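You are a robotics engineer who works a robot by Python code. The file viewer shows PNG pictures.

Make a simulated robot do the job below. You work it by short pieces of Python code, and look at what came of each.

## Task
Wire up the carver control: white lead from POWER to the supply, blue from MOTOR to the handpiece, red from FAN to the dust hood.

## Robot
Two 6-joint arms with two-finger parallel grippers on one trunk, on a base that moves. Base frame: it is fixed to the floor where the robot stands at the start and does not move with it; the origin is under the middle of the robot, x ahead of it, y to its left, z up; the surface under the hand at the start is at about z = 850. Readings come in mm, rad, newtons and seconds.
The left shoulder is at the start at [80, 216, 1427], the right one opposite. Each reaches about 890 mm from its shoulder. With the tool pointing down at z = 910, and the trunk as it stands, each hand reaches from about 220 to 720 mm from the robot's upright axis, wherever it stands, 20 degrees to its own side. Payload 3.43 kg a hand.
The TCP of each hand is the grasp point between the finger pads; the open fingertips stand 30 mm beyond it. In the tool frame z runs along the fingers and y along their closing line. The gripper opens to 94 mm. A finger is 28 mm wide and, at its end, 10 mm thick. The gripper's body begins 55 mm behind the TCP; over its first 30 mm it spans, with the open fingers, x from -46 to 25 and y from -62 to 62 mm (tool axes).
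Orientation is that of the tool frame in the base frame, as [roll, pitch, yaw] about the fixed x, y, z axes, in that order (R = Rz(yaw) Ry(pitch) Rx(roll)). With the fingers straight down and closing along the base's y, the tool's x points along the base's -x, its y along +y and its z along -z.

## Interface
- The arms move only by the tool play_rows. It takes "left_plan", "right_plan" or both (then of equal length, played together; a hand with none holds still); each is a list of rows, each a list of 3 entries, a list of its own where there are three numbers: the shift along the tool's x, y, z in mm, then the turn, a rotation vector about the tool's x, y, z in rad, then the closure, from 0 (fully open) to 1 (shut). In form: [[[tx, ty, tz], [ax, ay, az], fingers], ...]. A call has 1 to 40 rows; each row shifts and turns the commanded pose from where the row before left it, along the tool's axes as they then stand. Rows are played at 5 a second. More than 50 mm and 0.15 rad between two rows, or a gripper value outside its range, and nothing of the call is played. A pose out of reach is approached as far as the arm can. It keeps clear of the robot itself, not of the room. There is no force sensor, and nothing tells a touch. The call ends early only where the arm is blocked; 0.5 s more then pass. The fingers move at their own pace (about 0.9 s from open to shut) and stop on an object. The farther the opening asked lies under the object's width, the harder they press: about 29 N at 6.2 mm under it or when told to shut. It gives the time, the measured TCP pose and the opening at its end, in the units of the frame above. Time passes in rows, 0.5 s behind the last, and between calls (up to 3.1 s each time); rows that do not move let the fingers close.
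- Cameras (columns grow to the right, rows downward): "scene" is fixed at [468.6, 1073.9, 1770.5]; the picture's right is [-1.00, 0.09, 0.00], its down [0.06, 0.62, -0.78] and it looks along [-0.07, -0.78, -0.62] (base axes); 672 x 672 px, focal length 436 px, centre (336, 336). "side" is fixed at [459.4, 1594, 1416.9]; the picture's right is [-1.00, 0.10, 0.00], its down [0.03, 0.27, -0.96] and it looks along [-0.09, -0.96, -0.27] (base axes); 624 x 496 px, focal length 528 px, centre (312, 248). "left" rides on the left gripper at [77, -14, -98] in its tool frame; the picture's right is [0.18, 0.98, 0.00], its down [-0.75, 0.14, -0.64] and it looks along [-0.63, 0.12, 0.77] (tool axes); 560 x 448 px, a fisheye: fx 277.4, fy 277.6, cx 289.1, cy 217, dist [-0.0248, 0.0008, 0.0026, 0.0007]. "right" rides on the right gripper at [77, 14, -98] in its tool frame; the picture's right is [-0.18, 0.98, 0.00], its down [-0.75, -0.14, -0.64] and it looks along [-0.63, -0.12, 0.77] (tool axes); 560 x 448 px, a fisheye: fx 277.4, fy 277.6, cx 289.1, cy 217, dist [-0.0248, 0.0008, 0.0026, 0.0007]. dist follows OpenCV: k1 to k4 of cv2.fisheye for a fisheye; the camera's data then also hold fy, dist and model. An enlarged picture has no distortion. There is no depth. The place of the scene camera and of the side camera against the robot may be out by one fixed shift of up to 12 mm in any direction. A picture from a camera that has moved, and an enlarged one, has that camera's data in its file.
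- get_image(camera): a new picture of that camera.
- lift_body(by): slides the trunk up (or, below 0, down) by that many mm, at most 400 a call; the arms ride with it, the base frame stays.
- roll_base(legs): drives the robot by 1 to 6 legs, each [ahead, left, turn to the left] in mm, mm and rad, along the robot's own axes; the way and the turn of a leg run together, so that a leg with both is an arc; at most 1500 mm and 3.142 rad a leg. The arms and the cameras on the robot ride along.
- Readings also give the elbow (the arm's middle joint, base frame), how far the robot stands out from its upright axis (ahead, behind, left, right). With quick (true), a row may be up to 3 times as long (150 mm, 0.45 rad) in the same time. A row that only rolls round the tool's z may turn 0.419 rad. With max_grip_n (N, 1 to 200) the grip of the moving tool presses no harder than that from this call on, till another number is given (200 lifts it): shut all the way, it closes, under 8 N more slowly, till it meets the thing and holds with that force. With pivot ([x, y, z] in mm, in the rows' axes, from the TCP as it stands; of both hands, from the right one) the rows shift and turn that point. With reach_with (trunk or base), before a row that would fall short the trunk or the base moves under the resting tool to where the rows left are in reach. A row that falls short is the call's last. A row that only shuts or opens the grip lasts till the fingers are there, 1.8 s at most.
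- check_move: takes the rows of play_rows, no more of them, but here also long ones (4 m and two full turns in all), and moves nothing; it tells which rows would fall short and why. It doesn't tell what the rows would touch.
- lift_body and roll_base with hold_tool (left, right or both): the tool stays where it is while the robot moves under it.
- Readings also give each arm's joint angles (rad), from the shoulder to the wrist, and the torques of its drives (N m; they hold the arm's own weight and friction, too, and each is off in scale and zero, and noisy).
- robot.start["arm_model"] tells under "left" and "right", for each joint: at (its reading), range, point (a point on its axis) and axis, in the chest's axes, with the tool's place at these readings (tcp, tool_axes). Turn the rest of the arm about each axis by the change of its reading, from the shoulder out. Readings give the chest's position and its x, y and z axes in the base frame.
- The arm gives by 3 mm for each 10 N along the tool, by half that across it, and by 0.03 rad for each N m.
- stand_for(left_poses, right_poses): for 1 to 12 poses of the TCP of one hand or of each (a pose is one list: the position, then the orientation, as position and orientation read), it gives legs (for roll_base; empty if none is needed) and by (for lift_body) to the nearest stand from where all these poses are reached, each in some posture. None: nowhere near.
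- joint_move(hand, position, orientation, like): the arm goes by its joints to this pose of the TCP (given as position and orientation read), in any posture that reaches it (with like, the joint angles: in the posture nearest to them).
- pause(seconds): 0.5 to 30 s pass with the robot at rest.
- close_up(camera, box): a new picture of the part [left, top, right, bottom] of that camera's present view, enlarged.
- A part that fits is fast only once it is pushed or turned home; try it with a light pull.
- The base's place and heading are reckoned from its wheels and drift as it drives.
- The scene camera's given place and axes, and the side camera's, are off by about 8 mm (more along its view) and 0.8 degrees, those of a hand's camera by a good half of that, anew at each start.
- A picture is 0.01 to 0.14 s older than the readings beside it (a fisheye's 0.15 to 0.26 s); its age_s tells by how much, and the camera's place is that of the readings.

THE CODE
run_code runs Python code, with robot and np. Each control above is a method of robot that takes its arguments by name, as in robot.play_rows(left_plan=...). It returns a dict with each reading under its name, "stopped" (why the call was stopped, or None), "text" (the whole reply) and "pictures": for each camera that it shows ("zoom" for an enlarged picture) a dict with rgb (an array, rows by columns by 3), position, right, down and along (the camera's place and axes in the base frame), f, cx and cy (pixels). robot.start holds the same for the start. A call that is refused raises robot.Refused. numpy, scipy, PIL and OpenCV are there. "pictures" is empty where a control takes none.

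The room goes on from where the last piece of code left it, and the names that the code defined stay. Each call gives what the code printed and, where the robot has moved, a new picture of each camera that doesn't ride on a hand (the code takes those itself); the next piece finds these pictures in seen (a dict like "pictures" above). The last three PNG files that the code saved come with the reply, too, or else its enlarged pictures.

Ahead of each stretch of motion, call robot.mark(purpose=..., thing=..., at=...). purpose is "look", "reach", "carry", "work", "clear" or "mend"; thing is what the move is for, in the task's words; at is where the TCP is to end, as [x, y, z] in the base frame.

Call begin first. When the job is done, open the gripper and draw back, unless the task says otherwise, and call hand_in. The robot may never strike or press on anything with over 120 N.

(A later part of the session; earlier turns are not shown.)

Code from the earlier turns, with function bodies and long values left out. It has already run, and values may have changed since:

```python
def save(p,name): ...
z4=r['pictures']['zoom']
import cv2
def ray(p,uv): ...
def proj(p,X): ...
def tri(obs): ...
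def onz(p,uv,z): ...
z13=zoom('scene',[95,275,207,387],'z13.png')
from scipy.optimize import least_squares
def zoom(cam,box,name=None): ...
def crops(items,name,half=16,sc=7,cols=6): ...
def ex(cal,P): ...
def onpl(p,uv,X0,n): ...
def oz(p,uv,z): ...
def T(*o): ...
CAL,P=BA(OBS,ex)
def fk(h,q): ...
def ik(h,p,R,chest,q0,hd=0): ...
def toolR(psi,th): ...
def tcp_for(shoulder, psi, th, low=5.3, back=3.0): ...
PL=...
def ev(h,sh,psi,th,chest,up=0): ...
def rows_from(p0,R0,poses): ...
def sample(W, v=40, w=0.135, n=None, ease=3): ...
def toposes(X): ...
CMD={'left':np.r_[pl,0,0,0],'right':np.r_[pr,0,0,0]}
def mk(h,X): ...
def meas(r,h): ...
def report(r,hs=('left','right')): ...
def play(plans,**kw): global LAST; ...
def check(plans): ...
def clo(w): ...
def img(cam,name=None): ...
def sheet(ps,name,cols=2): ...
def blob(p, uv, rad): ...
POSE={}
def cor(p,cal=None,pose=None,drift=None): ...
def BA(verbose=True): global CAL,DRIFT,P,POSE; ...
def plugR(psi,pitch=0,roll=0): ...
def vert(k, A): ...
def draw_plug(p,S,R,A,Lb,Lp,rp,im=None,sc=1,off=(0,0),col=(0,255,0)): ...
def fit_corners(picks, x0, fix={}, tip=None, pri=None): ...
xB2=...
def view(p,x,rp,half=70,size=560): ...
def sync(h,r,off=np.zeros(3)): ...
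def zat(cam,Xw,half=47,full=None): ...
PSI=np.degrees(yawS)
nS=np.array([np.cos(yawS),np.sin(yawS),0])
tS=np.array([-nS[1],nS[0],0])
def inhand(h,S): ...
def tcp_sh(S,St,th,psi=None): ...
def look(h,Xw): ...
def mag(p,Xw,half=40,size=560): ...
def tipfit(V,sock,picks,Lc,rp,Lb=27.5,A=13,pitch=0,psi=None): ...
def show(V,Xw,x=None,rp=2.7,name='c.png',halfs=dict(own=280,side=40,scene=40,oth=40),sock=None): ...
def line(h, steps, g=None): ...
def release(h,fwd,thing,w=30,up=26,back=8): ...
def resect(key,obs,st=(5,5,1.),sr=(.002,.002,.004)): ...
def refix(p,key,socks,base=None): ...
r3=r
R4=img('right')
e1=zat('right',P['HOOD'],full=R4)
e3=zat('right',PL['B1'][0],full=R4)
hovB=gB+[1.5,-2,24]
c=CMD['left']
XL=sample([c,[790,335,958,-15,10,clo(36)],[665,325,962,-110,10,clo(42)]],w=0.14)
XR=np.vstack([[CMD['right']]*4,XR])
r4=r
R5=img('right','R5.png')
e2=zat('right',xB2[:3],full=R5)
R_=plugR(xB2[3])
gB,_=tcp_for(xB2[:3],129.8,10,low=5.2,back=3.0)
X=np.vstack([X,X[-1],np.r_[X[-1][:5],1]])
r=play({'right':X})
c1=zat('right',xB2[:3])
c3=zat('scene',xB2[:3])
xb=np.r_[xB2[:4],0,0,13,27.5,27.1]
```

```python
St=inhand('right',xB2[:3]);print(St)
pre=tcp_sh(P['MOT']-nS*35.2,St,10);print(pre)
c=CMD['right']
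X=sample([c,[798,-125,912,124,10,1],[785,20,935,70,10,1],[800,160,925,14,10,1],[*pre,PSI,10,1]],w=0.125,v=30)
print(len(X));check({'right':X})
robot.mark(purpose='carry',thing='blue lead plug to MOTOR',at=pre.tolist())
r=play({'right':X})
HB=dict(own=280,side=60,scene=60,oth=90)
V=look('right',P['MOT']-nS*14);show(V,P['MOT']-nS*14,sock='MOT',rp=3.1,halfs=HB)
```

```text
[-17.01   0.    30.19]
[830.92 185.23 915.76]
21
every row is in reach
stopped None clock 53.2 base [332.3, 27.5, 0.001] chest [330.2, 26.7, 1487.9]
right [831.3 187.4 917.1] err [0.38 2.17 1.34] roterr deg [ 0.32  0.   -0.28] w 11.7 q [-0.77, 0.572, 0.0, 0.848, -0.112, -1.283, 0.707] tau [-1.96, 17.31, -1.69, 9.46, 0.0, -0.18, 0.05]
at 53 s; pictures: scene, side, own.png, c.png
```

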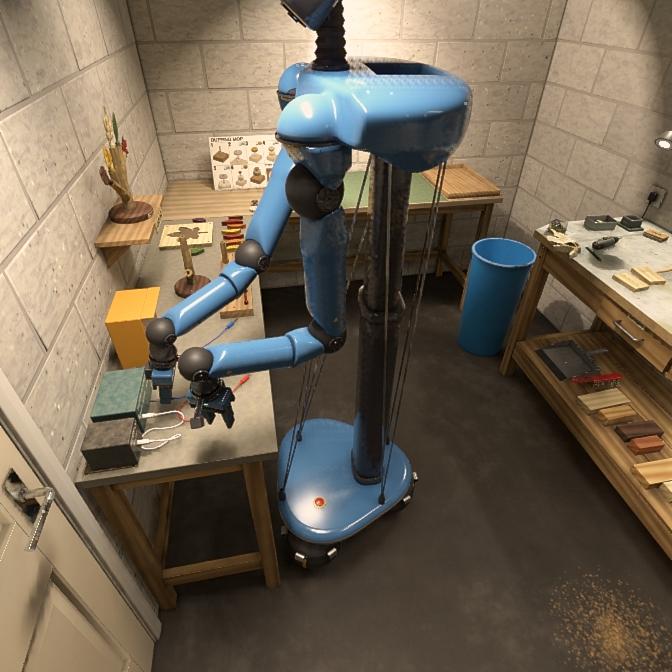

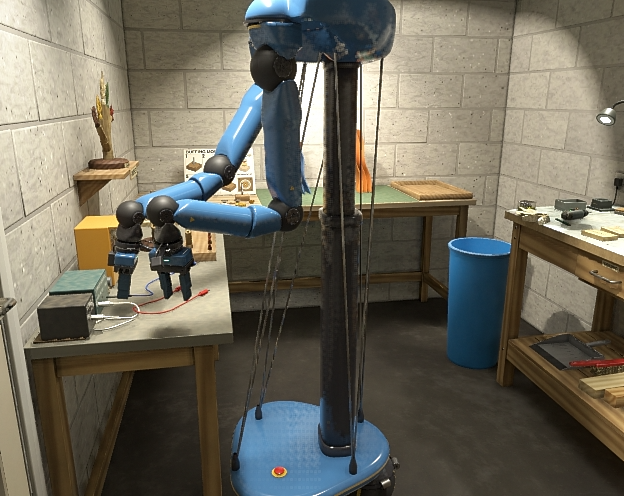

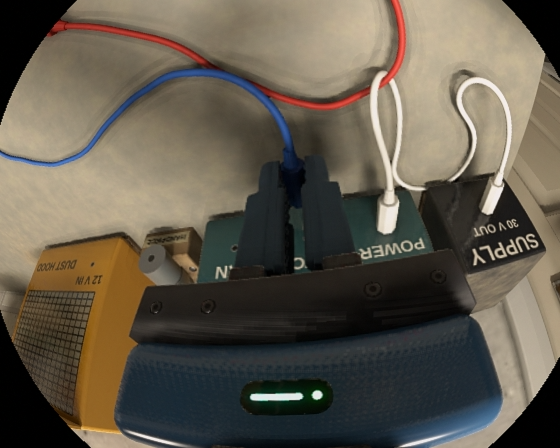

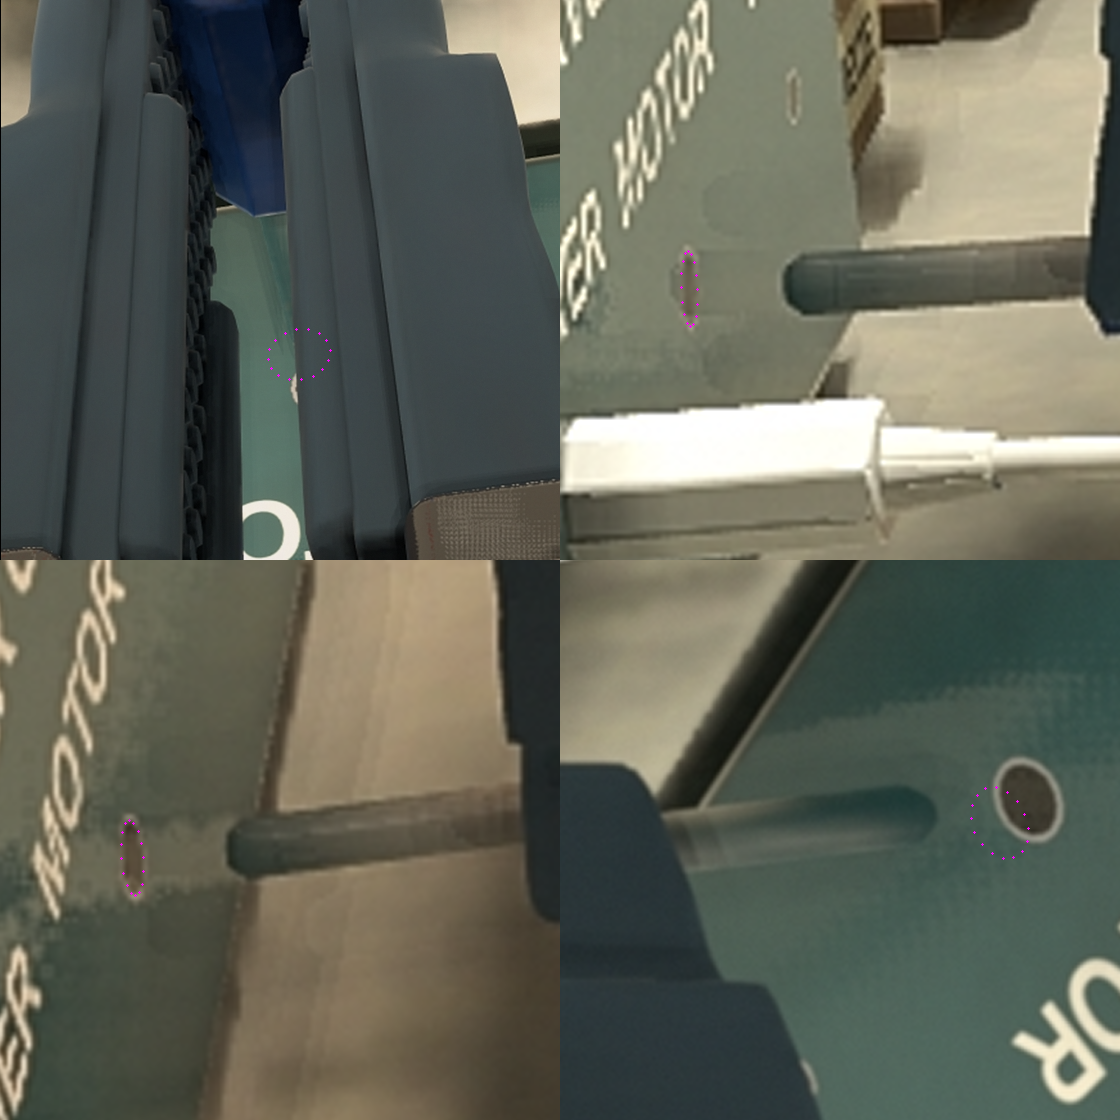

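```python
def anchor(V,k,sock,uv,rad=None):
    sc,off=V['offs'][k];p=V[k];uv=np.array(uv)/sc+off
    if rad: uv=np.array(blob(p,uv,rad))
    d=uv-proj(cor(p),P[sock]);p['cx']+=d[0];p['cy']+=d[1];print('anchor',k,d)
def pindir(V,x,picks):
    c=x[:3]+plugR(*x[3:6])[:,0]*x[8]
    def f(a):
        d=plugR(a[0],a[1])[:,0];r=[]
        for k,uv in picks.items():
            sc,off=V['offs'][k];o,v=ray(cor(V[k]),np.array(uv)/sc+off);n=np.cross(v,d);n/=np.linalg.norm(n);r.append((c-o)@n/.1)
        return r+[(a[0]-PSI)/2,a[1]/3]
    s=least_squares(f,[PSI,0]);print('pin yaw off',s.x[0]-PSI,'pitch',s.x[1],s.fun)
    return np.r_[c-plugR(*s.x)[:,0]*x[8],s.x,0,x[6:]]
anchor(V,'oth','MOT',(468,240),17)
x=tipfit(V,'MOT',dict(side=(255,284),scene=(257,289),oth=(346,253)),27.1,3.1)
x=pindir(V,x,dict(side=(520,267),scene=(510,255),oth=(140,279)))
show(V,P['MOT']-nS*14,x,3.1,sock='MOT',halfs=HB)
```

```text
anchor oth [ 9.2  -7.53]
tip centre [875.78 190.96 889.59] res [0.36 0.11 0.39] gap 8.905975018871565 left 1.6974551121741162 up 0.603980211637122
  without side [9.36 2.58 1.51]
  without scene [8.82 1.64 0.57]
  without oth [8.82 1.06 0.01]
pin yaw off 2.1120633396812654 pitch 1.0902159416873993 [ 1.84  1.29 -4.24  1.06  0.36]
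at 53 s; pictures: c.png
```

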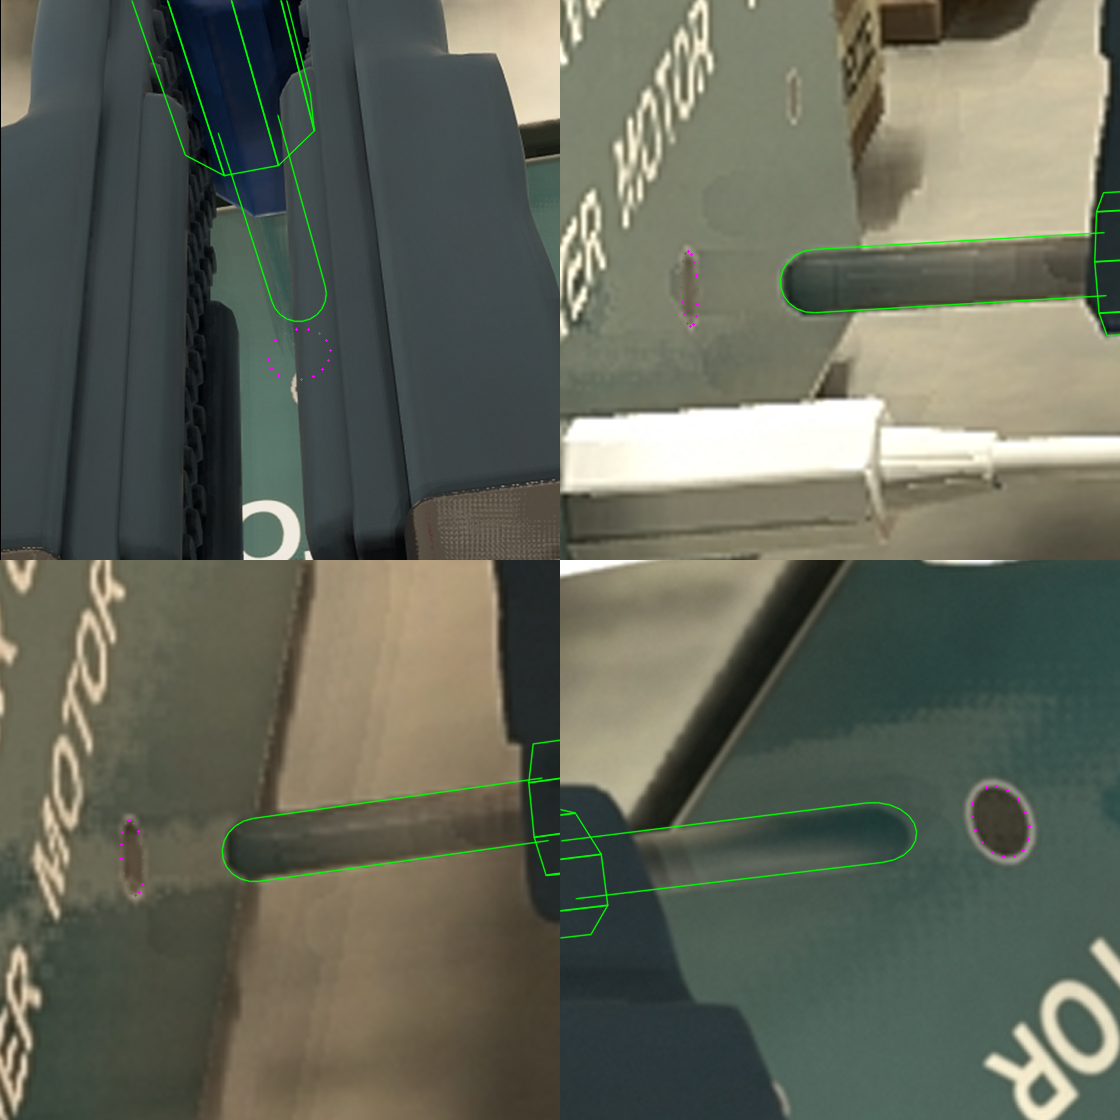

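```python
F=V['full'];o1=zat('right',P['HOOD'],full=F);o2=zat('right',P['HP'],full=F);o3=zat('right',P['FAN'],full=F);o4=zat('right',P['POW']-nS*12,full=F);o5=zat('right',x[:3],full=F)
for p,n in((o1,'HOOD'),(o2,'HP'),(o3,'FAN')): print(n,proj(cor(p),P[n]))
sheet([o1,o2,o3,draw_plug(o4,P['POW'],plugR(PSI),13,27.5,9.4,2.6),np.clip(255*(o5['rgb']/255.)**.6,0,255).astype(np.uint8)],'c.png',3)
```

```text
HOOD [345.34 245.31]
HP [323.91 257.11]
FAN [300.63 265.25]
at 53 s; pictures: c.png
```

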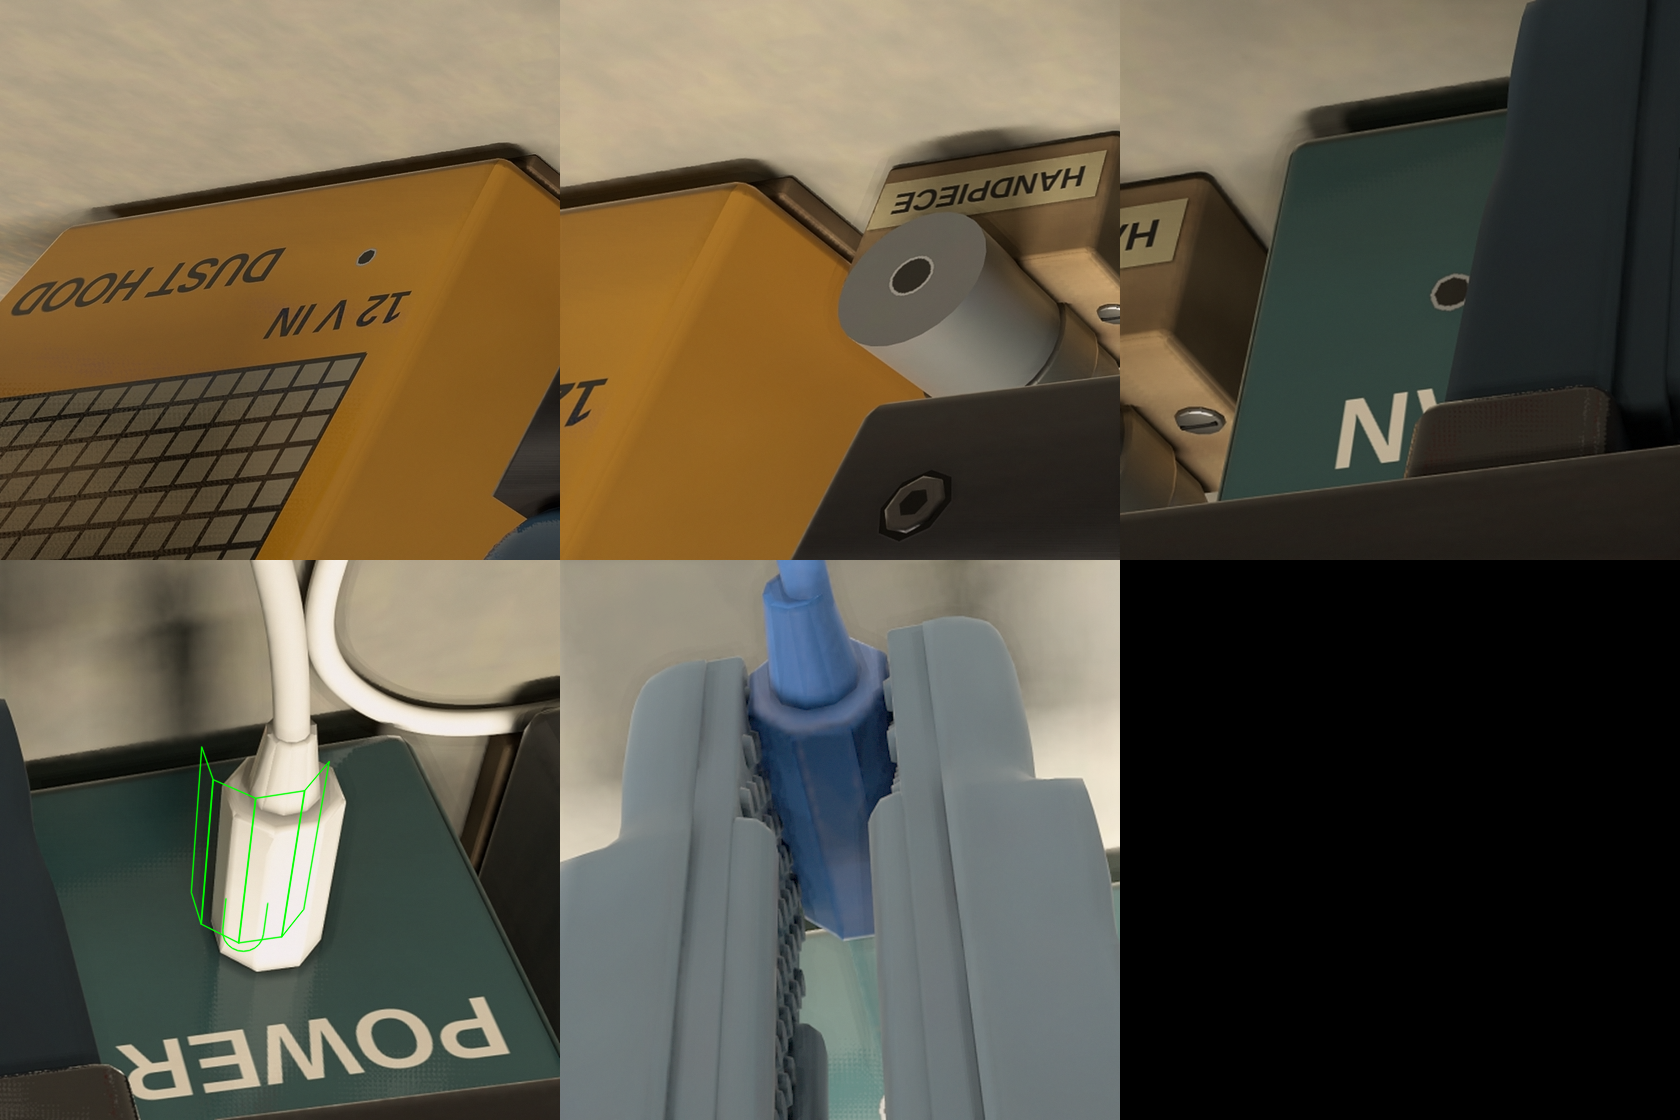

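```python
o3['sig']=1.2;o4['sig']=2.5;Rp=plugR(PSI)
resect('R6',[(o1,P['HOOD'],blob(o1,(366,257),13)),(o2,P['HP'],blob(o2,(350.5,275.5),27)),(o3,P['FAN'],(331,291.5)),(o4,P['POW']+Rp@vert(2,13),(257,411)),(o4,P['POW']+Rp@vert(1,13),(300,406))],st=(4,4,1.5),sr=(.004,.004,.006))
o5['pose']='R6';V['own']['pose']='R6'
def jointfit(V,sock,x0,cpk,tips,bases={},sig_own=2.):
    def f(a):
        x=np.r_[a,x0[6:]];R=plugR(*a[3:6]);d=R[:,0];c=a[:3]+d*x[8];r=[(a[3]-PSI)/1.,a[4]/2,a[5]/1.]
        for p,k,e,uv in cpk: r+=list((proj(cor(p),a[:3]+R@vert(k,x[6])-d*x[7]*e)-uv)/sig_own)
        for k,uv in tips.items():
            sc,off=V['offs'][k];o,v=ray(cor(V[k]),np.array(uv)/sc+off);r+=list(np.cross(c-o,v)/(.15 if k!='oth' else .3))
        for k,uv in bases.items():
            sc,off=V['offs'][k];o,v=ray(cor(V[k]),np.array(uv)/sc+off);n=np.cross(v,d);n/=np.linalg.norm(n);r.append((c-o)@n/(.15 if k!='oth' else .3))
        return np.array(r)
    s=least_squares(f,x0[:6],loss='soft_l1',f_scale=2);x=np.r_[s.x,x0[6:]];c=x[:3]+plugR(*x[3:6])[:,0]*x[8];e=c-P[sock]
    print('tip ahead/left/up',np.array([e@nS,e@tS,e[2]]),'yaw off',x[3]-PSI,'pitch',x[4],'res',s.fun.round(1));return x
x=jointfit(V,'MOT',x,[(o5,2,0,(284,380)),(o5,3,0,(246,356)),(o5,2,1,(232,176)),(o5,1,1,(292,167))],dict(side=(255,284),scene=(257,289),oth=(346,253)),dict(side=(520,267),scene=(510,255),oth=(140,279)))
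show(V,P['MOT']-nS*14,x,3.1,sock='MOT',halfs=HB)
sheet([draw_plug(o5,x[:3],plugR(*x[3:6]),13,27.5,30.2,3.1,im=np.clip(255*(o5['rgb']/255.)**.6,0,255).astype(np.uint8)),draw_plug(o4,P['POW'],plugR(PSI),13,27.5,9.4,2.6)],'c0.png')
```

```text
R6 [-4.86 -2.99 -0.97] [0.02 0.07 0.01] res [0.22 0.3  0.61 0.12 0.53]
tip ahead/left/up [-11.7    0.79  -0.3 ] yaw off 0.3805300118248116 pitch -0.46665241517216166 res [ 0.4 -0.2  0.8  0.9 -0.4  0.7  0.4 -0.4 -0.1  0.1 -0.7 -1.3  0.  -1.2 -0.3  0.3 -0.4  3.9 -3.3  9.9  0.2  0.5  4.3]
at 53 s; pictures: c.png, c0.png
```

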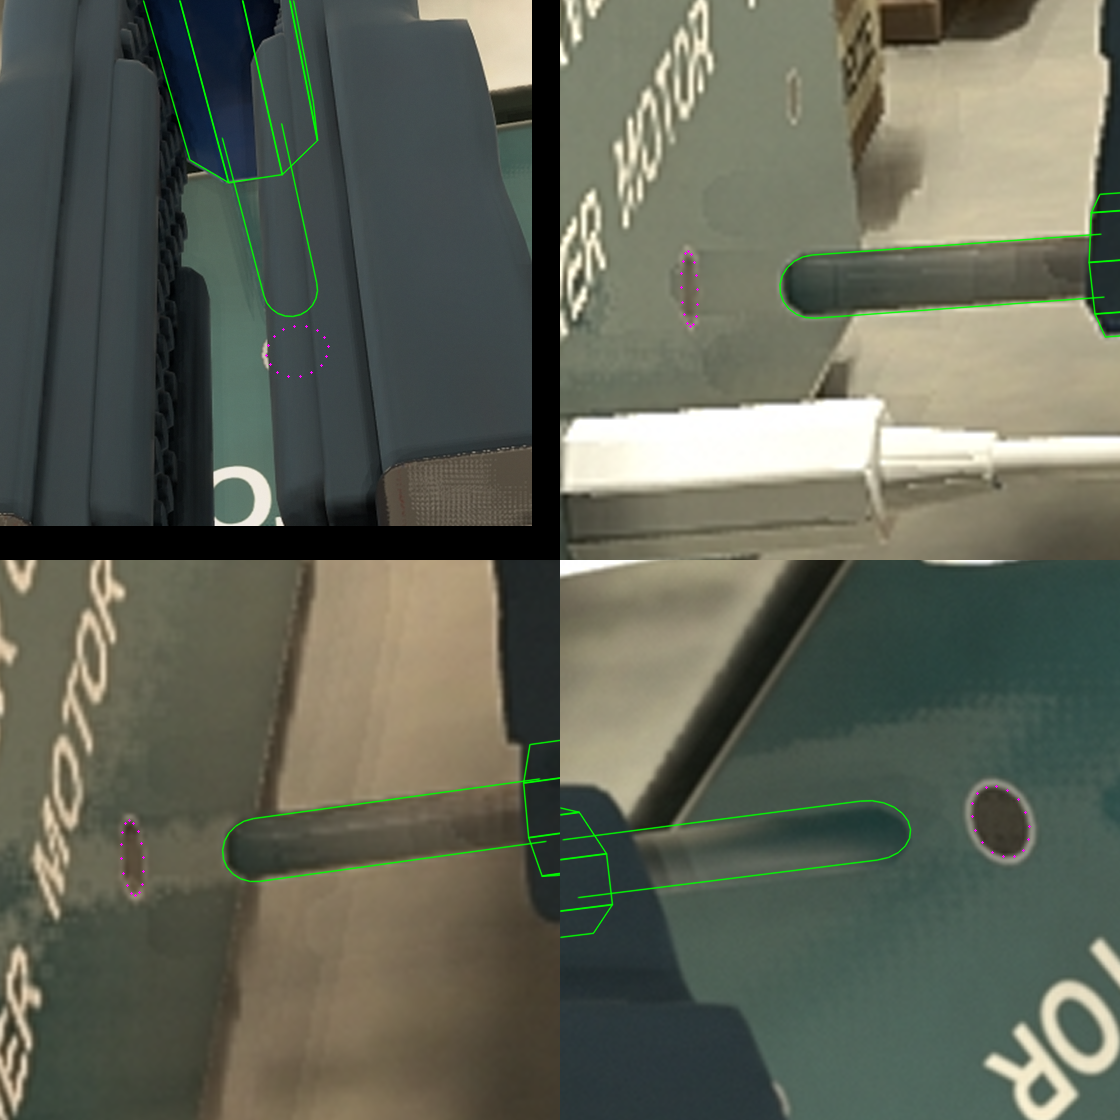

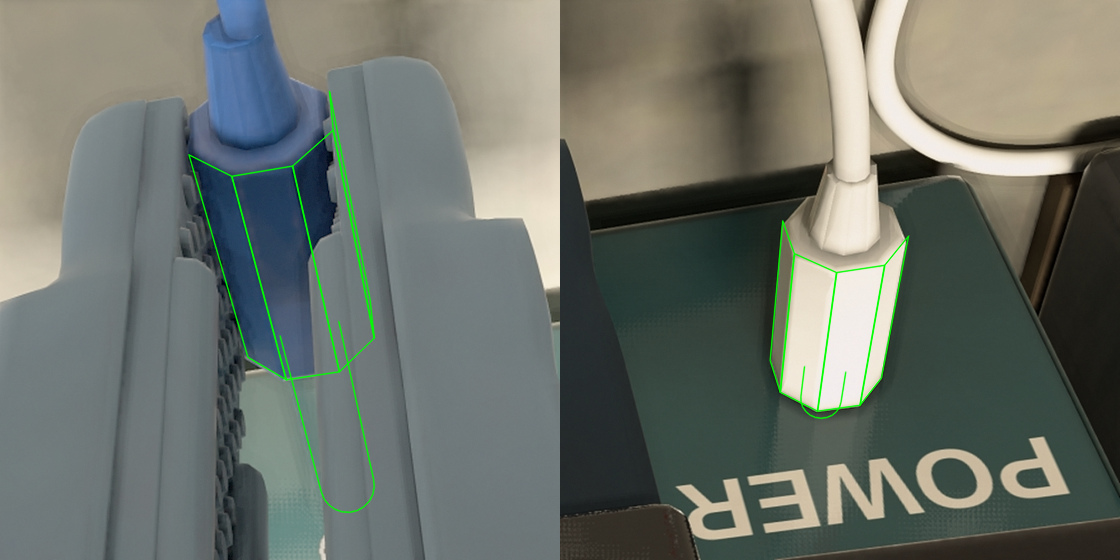

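```python
D=38.8;l,u=-.85,.2
X=line('right',[(a,l,u) for a in (3,7,11,15,20,25,30,35,40,44,47.5,D+11)])
check({'right':X})
robot.mark(purpose='work',thing='blue lead plug into MOTOR',at=(CMD['right'][:3]+nS*D).tolist())
r=play({'right':X})
V=look('right',P['MOT']-nS*3)
xh=np.r_[P['MOT'],PSI,0,0,13,27.5,27.1];show(V,P['MOT']-nS*3,xh,3.1,sock='MOT')
```

```text
every row is in reach
stopped None clock 55.8 base [332.0, 27.5, 0.001] chest [326.0, 26.7, 1488.4]
right [870.7 189.8 916.8] err [-9.9   0.96  0.84] roterr deg [ 0.02  0.78 -0.15] w 11.7 q [-0.717, 0.813, 0.0, 0.393, -0.103, -1.08, 0.67] tau [3.07, 26.8, -1.61, 14.07, -1.5, 3.06, 0.21]
at 56 s; pictures: scene, side, own.png, c.png
```

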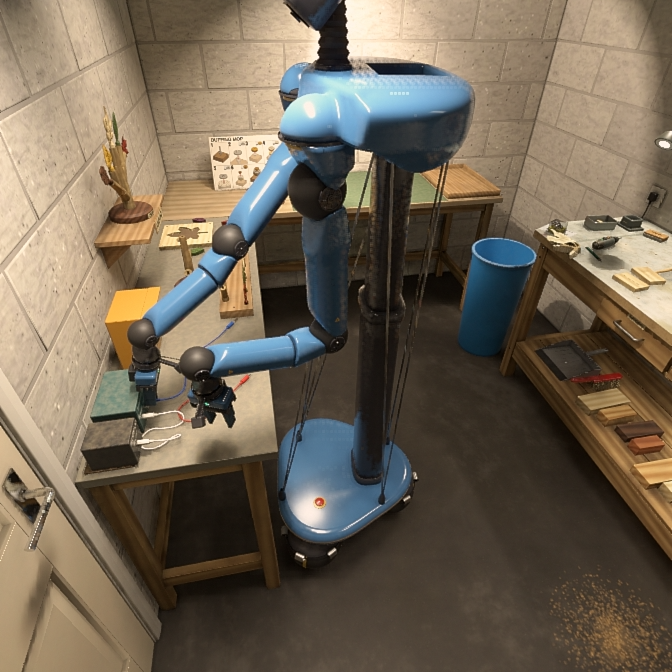

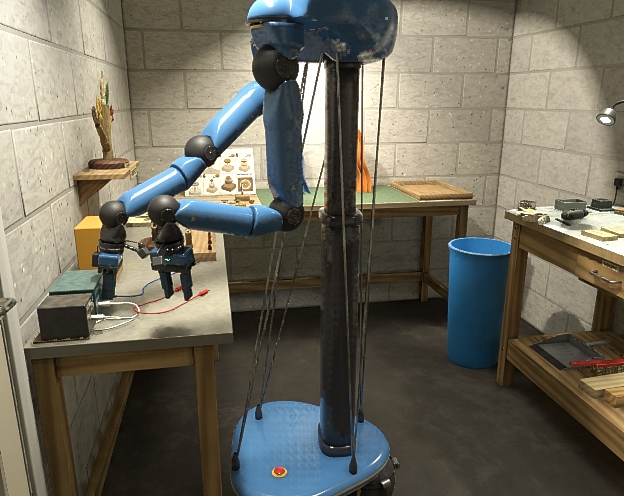

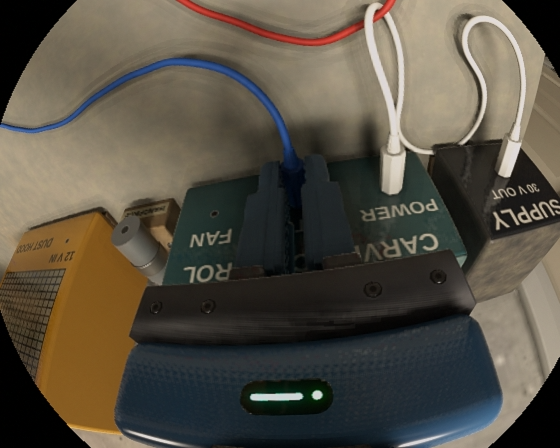

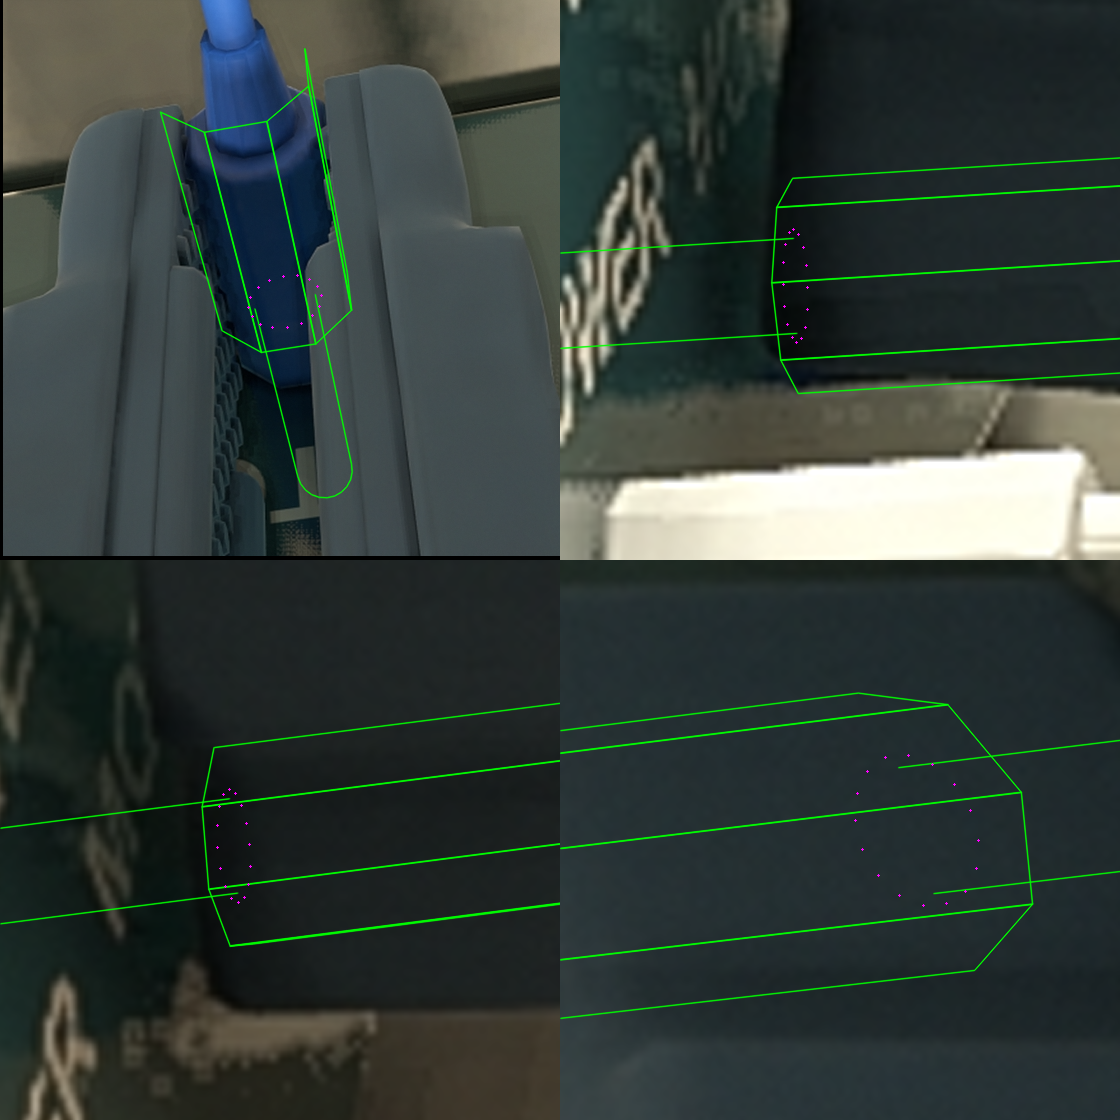

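```python
def findring(p,n,search=45):
    # template-match the socket's dark disc and light ring near its predicted place, then refine
    q=cor(p);c=proj(q,P[n]);rp={'FAN':2.4,'HOOD':2.4,'SUP':3.3,'POW':3.3}.get(n,3.8)
    def poly(r): return np.array([proj(q,P[n]+r*(tS*np.cos(a)+np.array([0,0,np.sin(a)])))-c for a in np.linspace(0,2*np.pi,32,endpoint=False)])
    ro=poly(rp+.25);H=int(np.abs(ro).max())+4;t=np.full((2*H+1,2*H+1),90,np.uint8)
    cv2.fillPoly(t,[((ro+H)*16).astype(np.int32)],160,cv2.LINE_AA,4);cv2.fillPoly(t,[((poly(rp-.3)+H)*16).astype(np.int32)],40,cv2.LINE_AA,4)
    g=p['rgb'].mean(2).astype(np.float32);m=cv2.matchTemplate(np.pad(g,H,mode='edge'),t.astype(np.float32),cv2.TM_CCOEFF_NORMED)
    yy,xx=np.indices(m.shape);m[np.hypot(xx-c[0],yy-c[1])>search]=-1;j,i=np.unravel_index(m.argmax(),m.shape)
    def sub(a,b,c_): return .5*(a-c_)/(a-2*b+c_)
    return np.array([i+sub(m[j,i-1],m[j,i],m[j,i+1]),j+sub(m[j-1,i],m[j,i],m[j+1,i])]),m[j,i]
def ownfix(h,key,socks,F,prior=None,extra=[]):
    POSE[key]=np.zeros(6) if prior is None else POSE[prior].copy();F['pose']=key;obs=[]
    for n in socks:
        p=zat(h,P[n],full=F);p['pose']=key;uv,sc=findring(p,n);print(n,uv,round(float(sc),2));p['sig']=.7
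        if sc>.5: obs.append((p,P[n],uv))
    resect(key,obs+extra,st=(4,4,1.5),sr=(.004,.004,.006));return obs
obs=ownfix('right','R7',['HOOD','HP','FAN'],V['full'],'R6')
V['own']['pose']='R7'
own=V['own'];im=np.clip(255*(own['rgb']/255.)**.5,0,255).astype(np.uint8)
sheet([draw_plug(own,P['MOT'],plugR(PSI),13,27.5,30.2,3.1,im=im.copy()),im],'c.png')
```

```text
HOOD [349.7  259.65] 0.84
HP [317.97 266.02] 0.94
FAN [282.53 274.7 ] 0.87
R7 [-4.84 -1.21  0.06] [ 0.08  0.03 -0.15] res [0.2  0.24 0.1 ]
at 56 s; pictures: c.png
```

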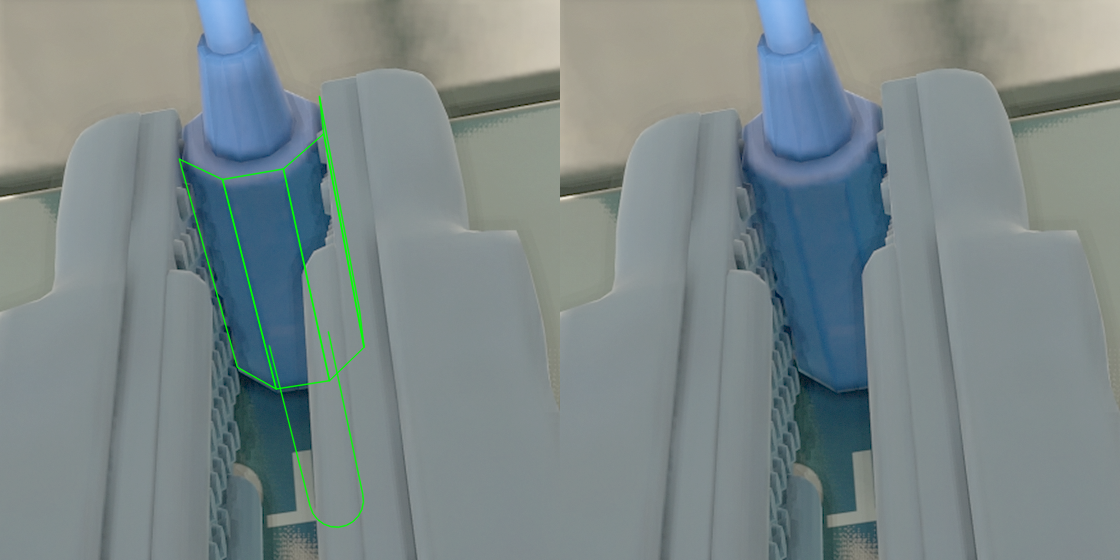

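```python
X=line('right',[(a,0,0) for a in (-5.5,-11,-14.8)])
robot.mark(purpose='work',thing='blue lead plug, light pull at MOTOR',at=(X[-1][:3]+nS*3.8).tolist())
r=play({'right':X})
F=img('right');obs=ownfix('right','R8',['HOOD','HP','FAN'],F,'R7')
own=zat('right',P['MOT']-nS*10,full=F);own['pose']='R8';im=np.clip(255*(own['rgb']/255.)**.5,0,255).astype(np.uint8)
w1=zoom('scene',[150,290,262,402],'w1.png')
sheet([draw_plug(own,P['MOT'],plugR(PSI),13,27.5,30.2,3.1,im=im.copy()),zoom('right',[0,40,190,230])],'c.png')
```

```text
stopped None clock 56.6 base [331.8, 27.7, -0.004] chest [334.3, 27.5, 1488.4]
right [871.  189.1 917.7] err [5.14 1.58 1.74] roterr deg [ 0.34 -0.23 -0.17] w 11.7 q [-0.726, 0.724, 0.0, 0.571, -0.11, -1.148, 0.675] tau [-3.06, 18.43, -1.71, 7.36, 0.26, -1.28, 0.28]
HOOD [349.2  254.88] 0.84
HP [328.95 263.93] 0.92
FAN [306.36 277.33] 0.85
R8 [-4.13 -2.24 -0.11] [ 0.03  0.03 -0.14] res [0.21 0.18 0.04]
at 57 s; pictures: scene, side, w1.png, c.png
```

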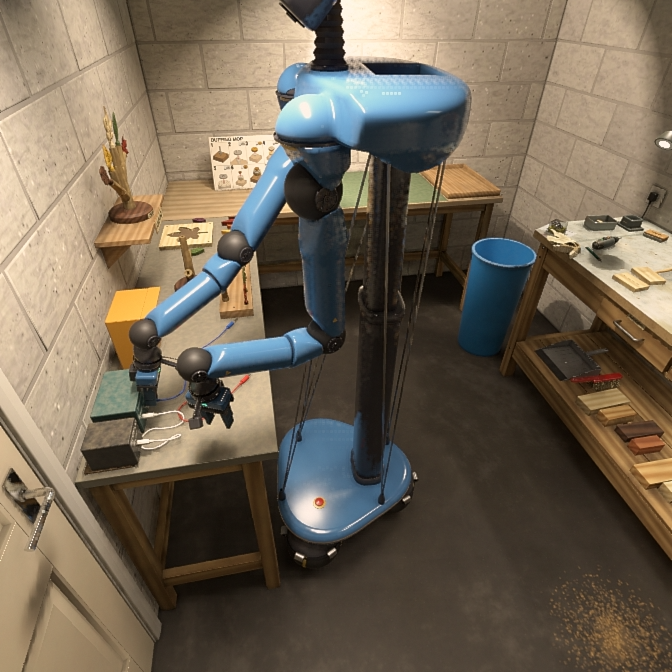

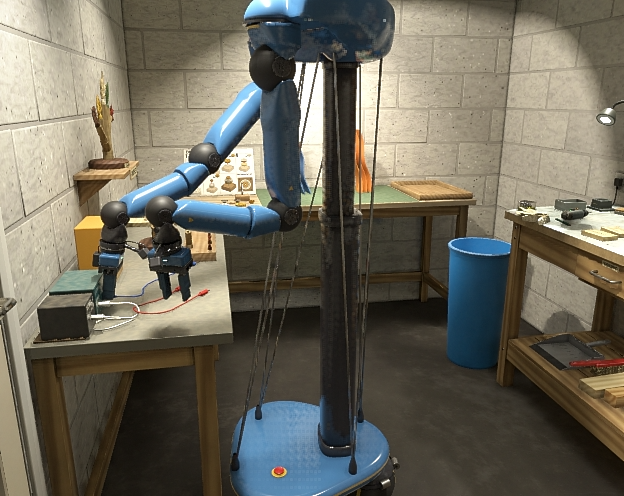

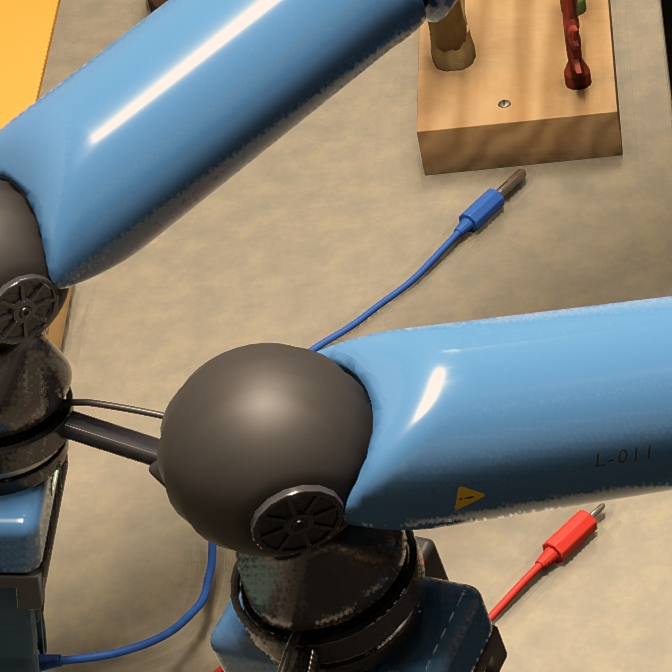

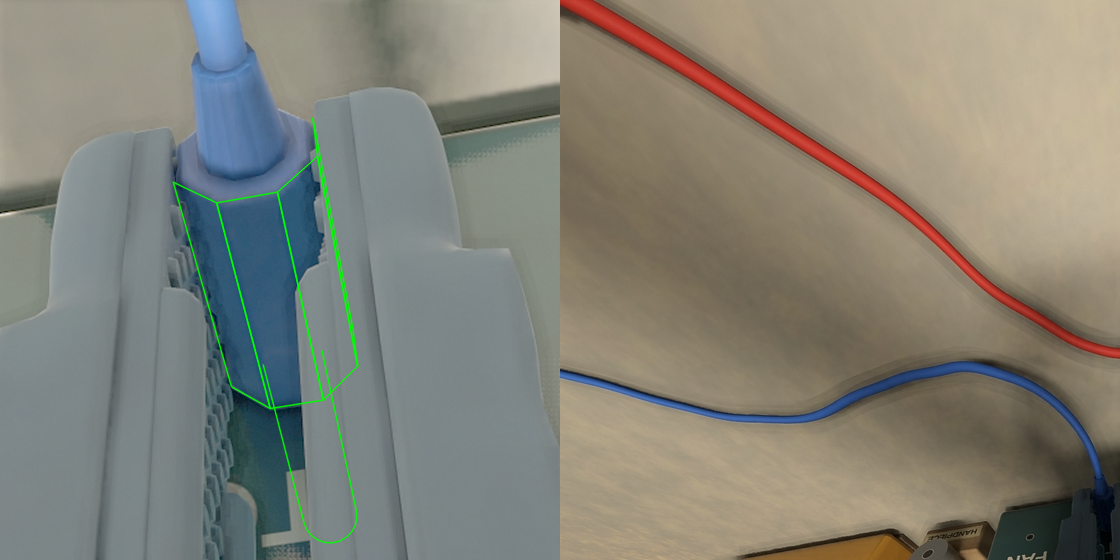

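```python
tip=oz(w1,(521,174),855.3);bk=oz(w1,(466,224),855.3);d=tip-bk;print(tip,bk,np.linalg.norm(d))
xB1=np.r_[tip-d/np.linalg.norm(d)*27.1,np.degrees(np.arctan2(d[1],d[0])),0,0,13,27.5,27.1];print(xB1)
print('board',oz(w1,(425,174),848.8),oz(w1,(622,156),848.8),'leaf foot',oz(w1,(578,88),878),'peg foot',oz(w1,(455,68),878))
print('lip',T((z13,(353,257)),(z4,(386,78))),onpl(z13,(271,264),P['HOOD'],nS))
sheet([view(w1,xB1,3.1)],'c.png',1)
ch=np.array([331,27,1488.])
for up in(0,25,45): print(ev('right',xB1[:3],xB1[3],20,ch,up))
print(ev('right',P['HP']+nS*11,PSI,20,ch))
```

```text
[ 675.04 -228.6   855.3 ] [ 703.33 -181.05  855.3 ] 55.33655156764379
[ 688.89 -205.31  855.3  -120.75    0.      0.     13.     27.5    27.1 ]
board [ 734.15 -243.02  848.8 ] [ 616.67 -251.13  848.8 ] leaf foot [ 641.71 -284.35  878.  ] peg foot [ 718.59 -313.48  878.  ]
lip (array([ 869.14,    7.45, 1042.24]), array([0.07, 0.07])) [ 903.37   17.71 1047.75]
(array([-0.2 , -0.05,  0.  ,  1.59, -0.26, -1.77,  2.29]), np.float64(3.295853690224731e-13), np.float64(0.2403814170253622))
(array([-0.2 , -0.06,  0.  ,  1.67, -0.27, -1.84,  2.27]), np.float64(4.88819566525614e-13), np.float64(0.16399797897170276))
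(array([-0.2 , -0.06,  0.  ,  1.74, -0.27, -1.9 ,  2.25]), np.float64(5.175078840862199e-13), np.float64(0.10353263313873406))
(array([-0.54,  0.33,  0.  ,  1.2 , -0.16, -1.22,  0.48]), np.float64(4.89230428168402e-13), np.float64(0.7866541876151343))
at 57 s; pictures: c.png
```

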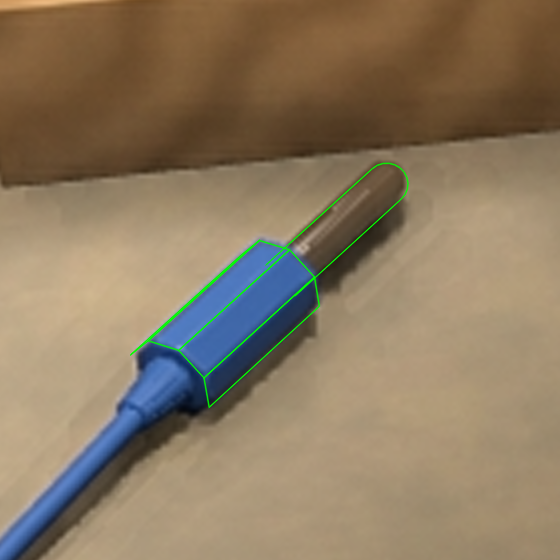

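```python
r=release('right',3.8,'blue lead plug at MOTOR')
gB,_=tcp_for(xB1[:3],xB1[3],20,low=5.2,back=2.8);hovB=gB+[2,4,26];print(gB)
c=CMD['right']
X=sample([c,[800,150,955,-12,11,clo(34)],[745,-20,950,-70,16,clo(36)],[712,-155,928,-114,19.5,clo(36)],[*hovB,xB1[3],20,clo(36)]],w=0.135,v=38)
print(len(X));check({'right':X})
robot.mark(purpose='reach',thing='blue lead, other plug',at=hovB.tolist())
r=play({'right':X});r5=r
R9=img('right','R9.png');e2=zat('right',xB1[:3],full=R9);c3=zat('scene',xB1[:3])
sheet([draw_plug(e2,xB1[:3],plugR(xB1[3]),13,27.5,30.2,3.1),e2,view(zat('side',P['MOT']),xh,3.1)],'c.png',3)
```

```text
stopped None clock 58.3 base [331.1, 25.5, -0.008] chest [331.5, 27.4, 1487.5]
right [862.5 188.3 945. ] err [0.82 1.16 3.04] roterr deg [ 0.45 -0.22 -0.15] w 29.7 q [-0.731, 0.642, 0.0, 0.813, -0.105, -1.307, 0.661] tau [-2.4, 18.13, -1.69, 9.46, 0.01, -0.18, 0.17]
[ 702.3  -182.78  883.08]
19
every row is in reach
stopped None clock 62.6 base [331.0, 25.5, -0.008] chest [331.3, 27.2, 1487.5]
right [ 703.8 -177.3  909.7] err [-0.5   1.48  0.62] roterr deg [ 0.34 -0.1  -0.21] w 36.0 q [-0.215, -0.054, 0.0, 1.672, -0.258, -1.847, 2.279] tau [-2.19, 7.42, -1.68, 8.98, -0.2, -0.65, 0.14]
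at 63 s; pictures: scene, side, R9.png, c.png
```

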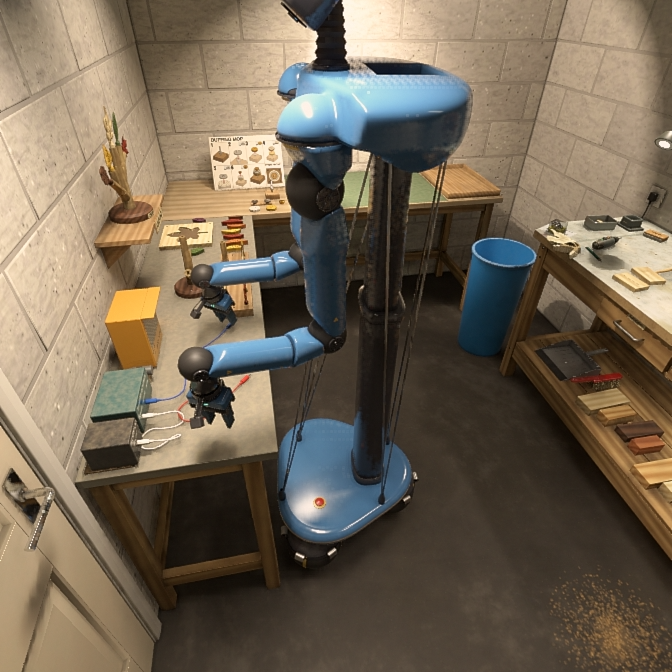

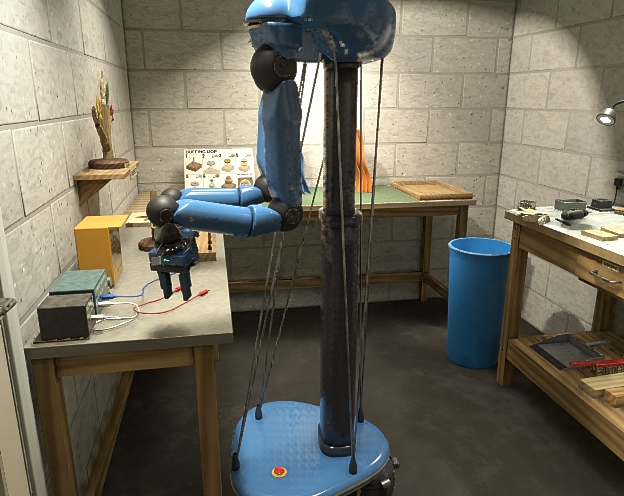

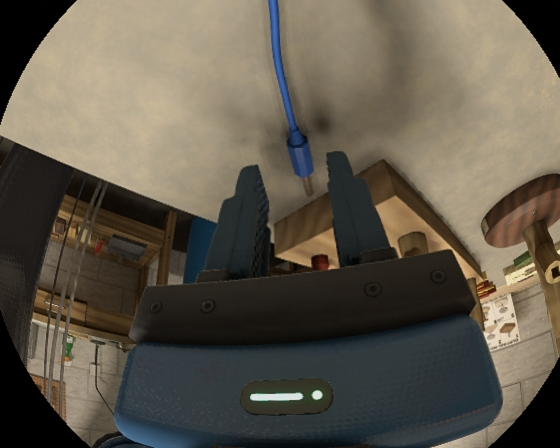

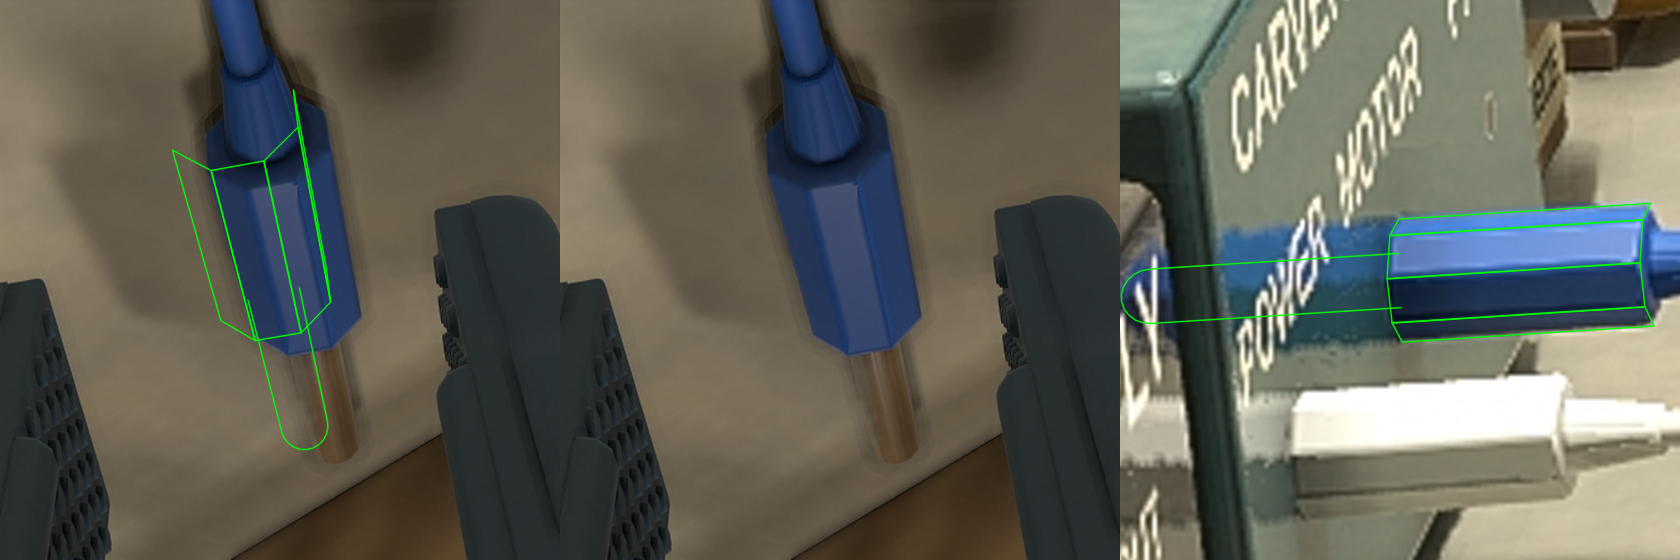

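```python
R_=plugR(xB1[3]);e2['sig']=2
resect('R9',[(e2,xB1[:3]+R_@vert(k,13)-R_[:,0]*27.5*e,uv) for k,e,uv in[(2,0,(289,355)),(1,0,(333,348)),(3,0,(253,335)),(0,0,(361,316)),(2,1,(249,189)),(1,1,(301,181)),(3,1,(208,171))]]+[(e2,xB1[:3]+R_[:,0]*27.1,(334,440))],st=(4,4,.8),sr=(.002,.002,.02))
sync('right',r5,POSE['R9'][:3]);CMD['right'][3]+=np.degrees(POSE['R9'][5]);print(CMD['right'])
sheet([draw_plug(e2,xB1[:3],plugR(xB1[3]),13,27.5,30.2,3.1)],'c.png',1)
```

```text
R9 [-0.63  4.18 -0.24] [ 0.02 -0.02 -0.28] res [0.59 0.24 0.35 0.76 0.73 0.44 0.87 1.03]
[ 703.17 -173.12  909.46 -121.24   20.      0.62]
at 63 s; pictures: c.png
```

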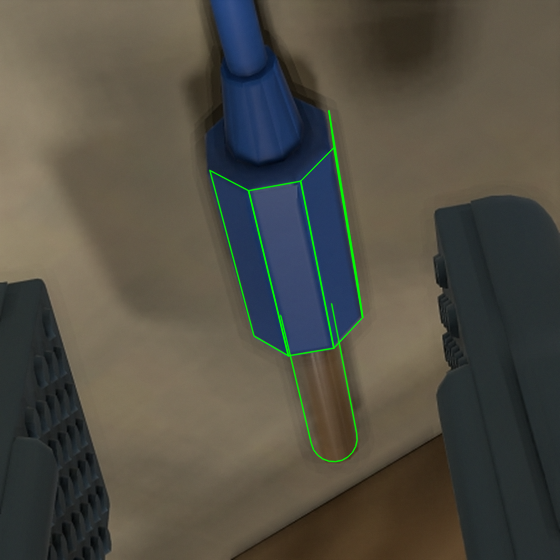

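```python
gB,_=tcp_for(xB1[:3],xB1[3],20,low=5.4,back=3.0)
X=sample([CMD['right'],[*gB,xB1[3],20,clo(30)]],v=16,ease=2)
X=np.vstack([X,X[-1],np.r_[X[-1][:5],1]])
robot.mark(purpose='reach',thing='blue lead, other plug',at=gB.tolist())
r=play({'right':X})
c1=zat('right',xB1[:3]);c3=zat('scene',xB1[:3])
sheet([np.clip(255*(c1['rgb']/255.)**.6,0,255).astype(np.uint8),view(c3,xB1,3.1)],'c.png',2)
```

```text
stopped None clock 64.7 base [331.1, 25.5, -0.008] chest [331.3, 27.2, 1487.5]
right [ 703.9 -185.7  881.6] err [ 1.5  -3.09 -1.28] roterr deg [0.22 0.03 0.4 ] w 11.6 q [-0.188, -0.051, 0.0, 1.585, -0.262, -1.761, 2.267] tau [-1.96, 6.22, -1.58, 8.57, -0.11, -0.56, 0.14]
at 65 s; pictures: scene, side, c.png
```

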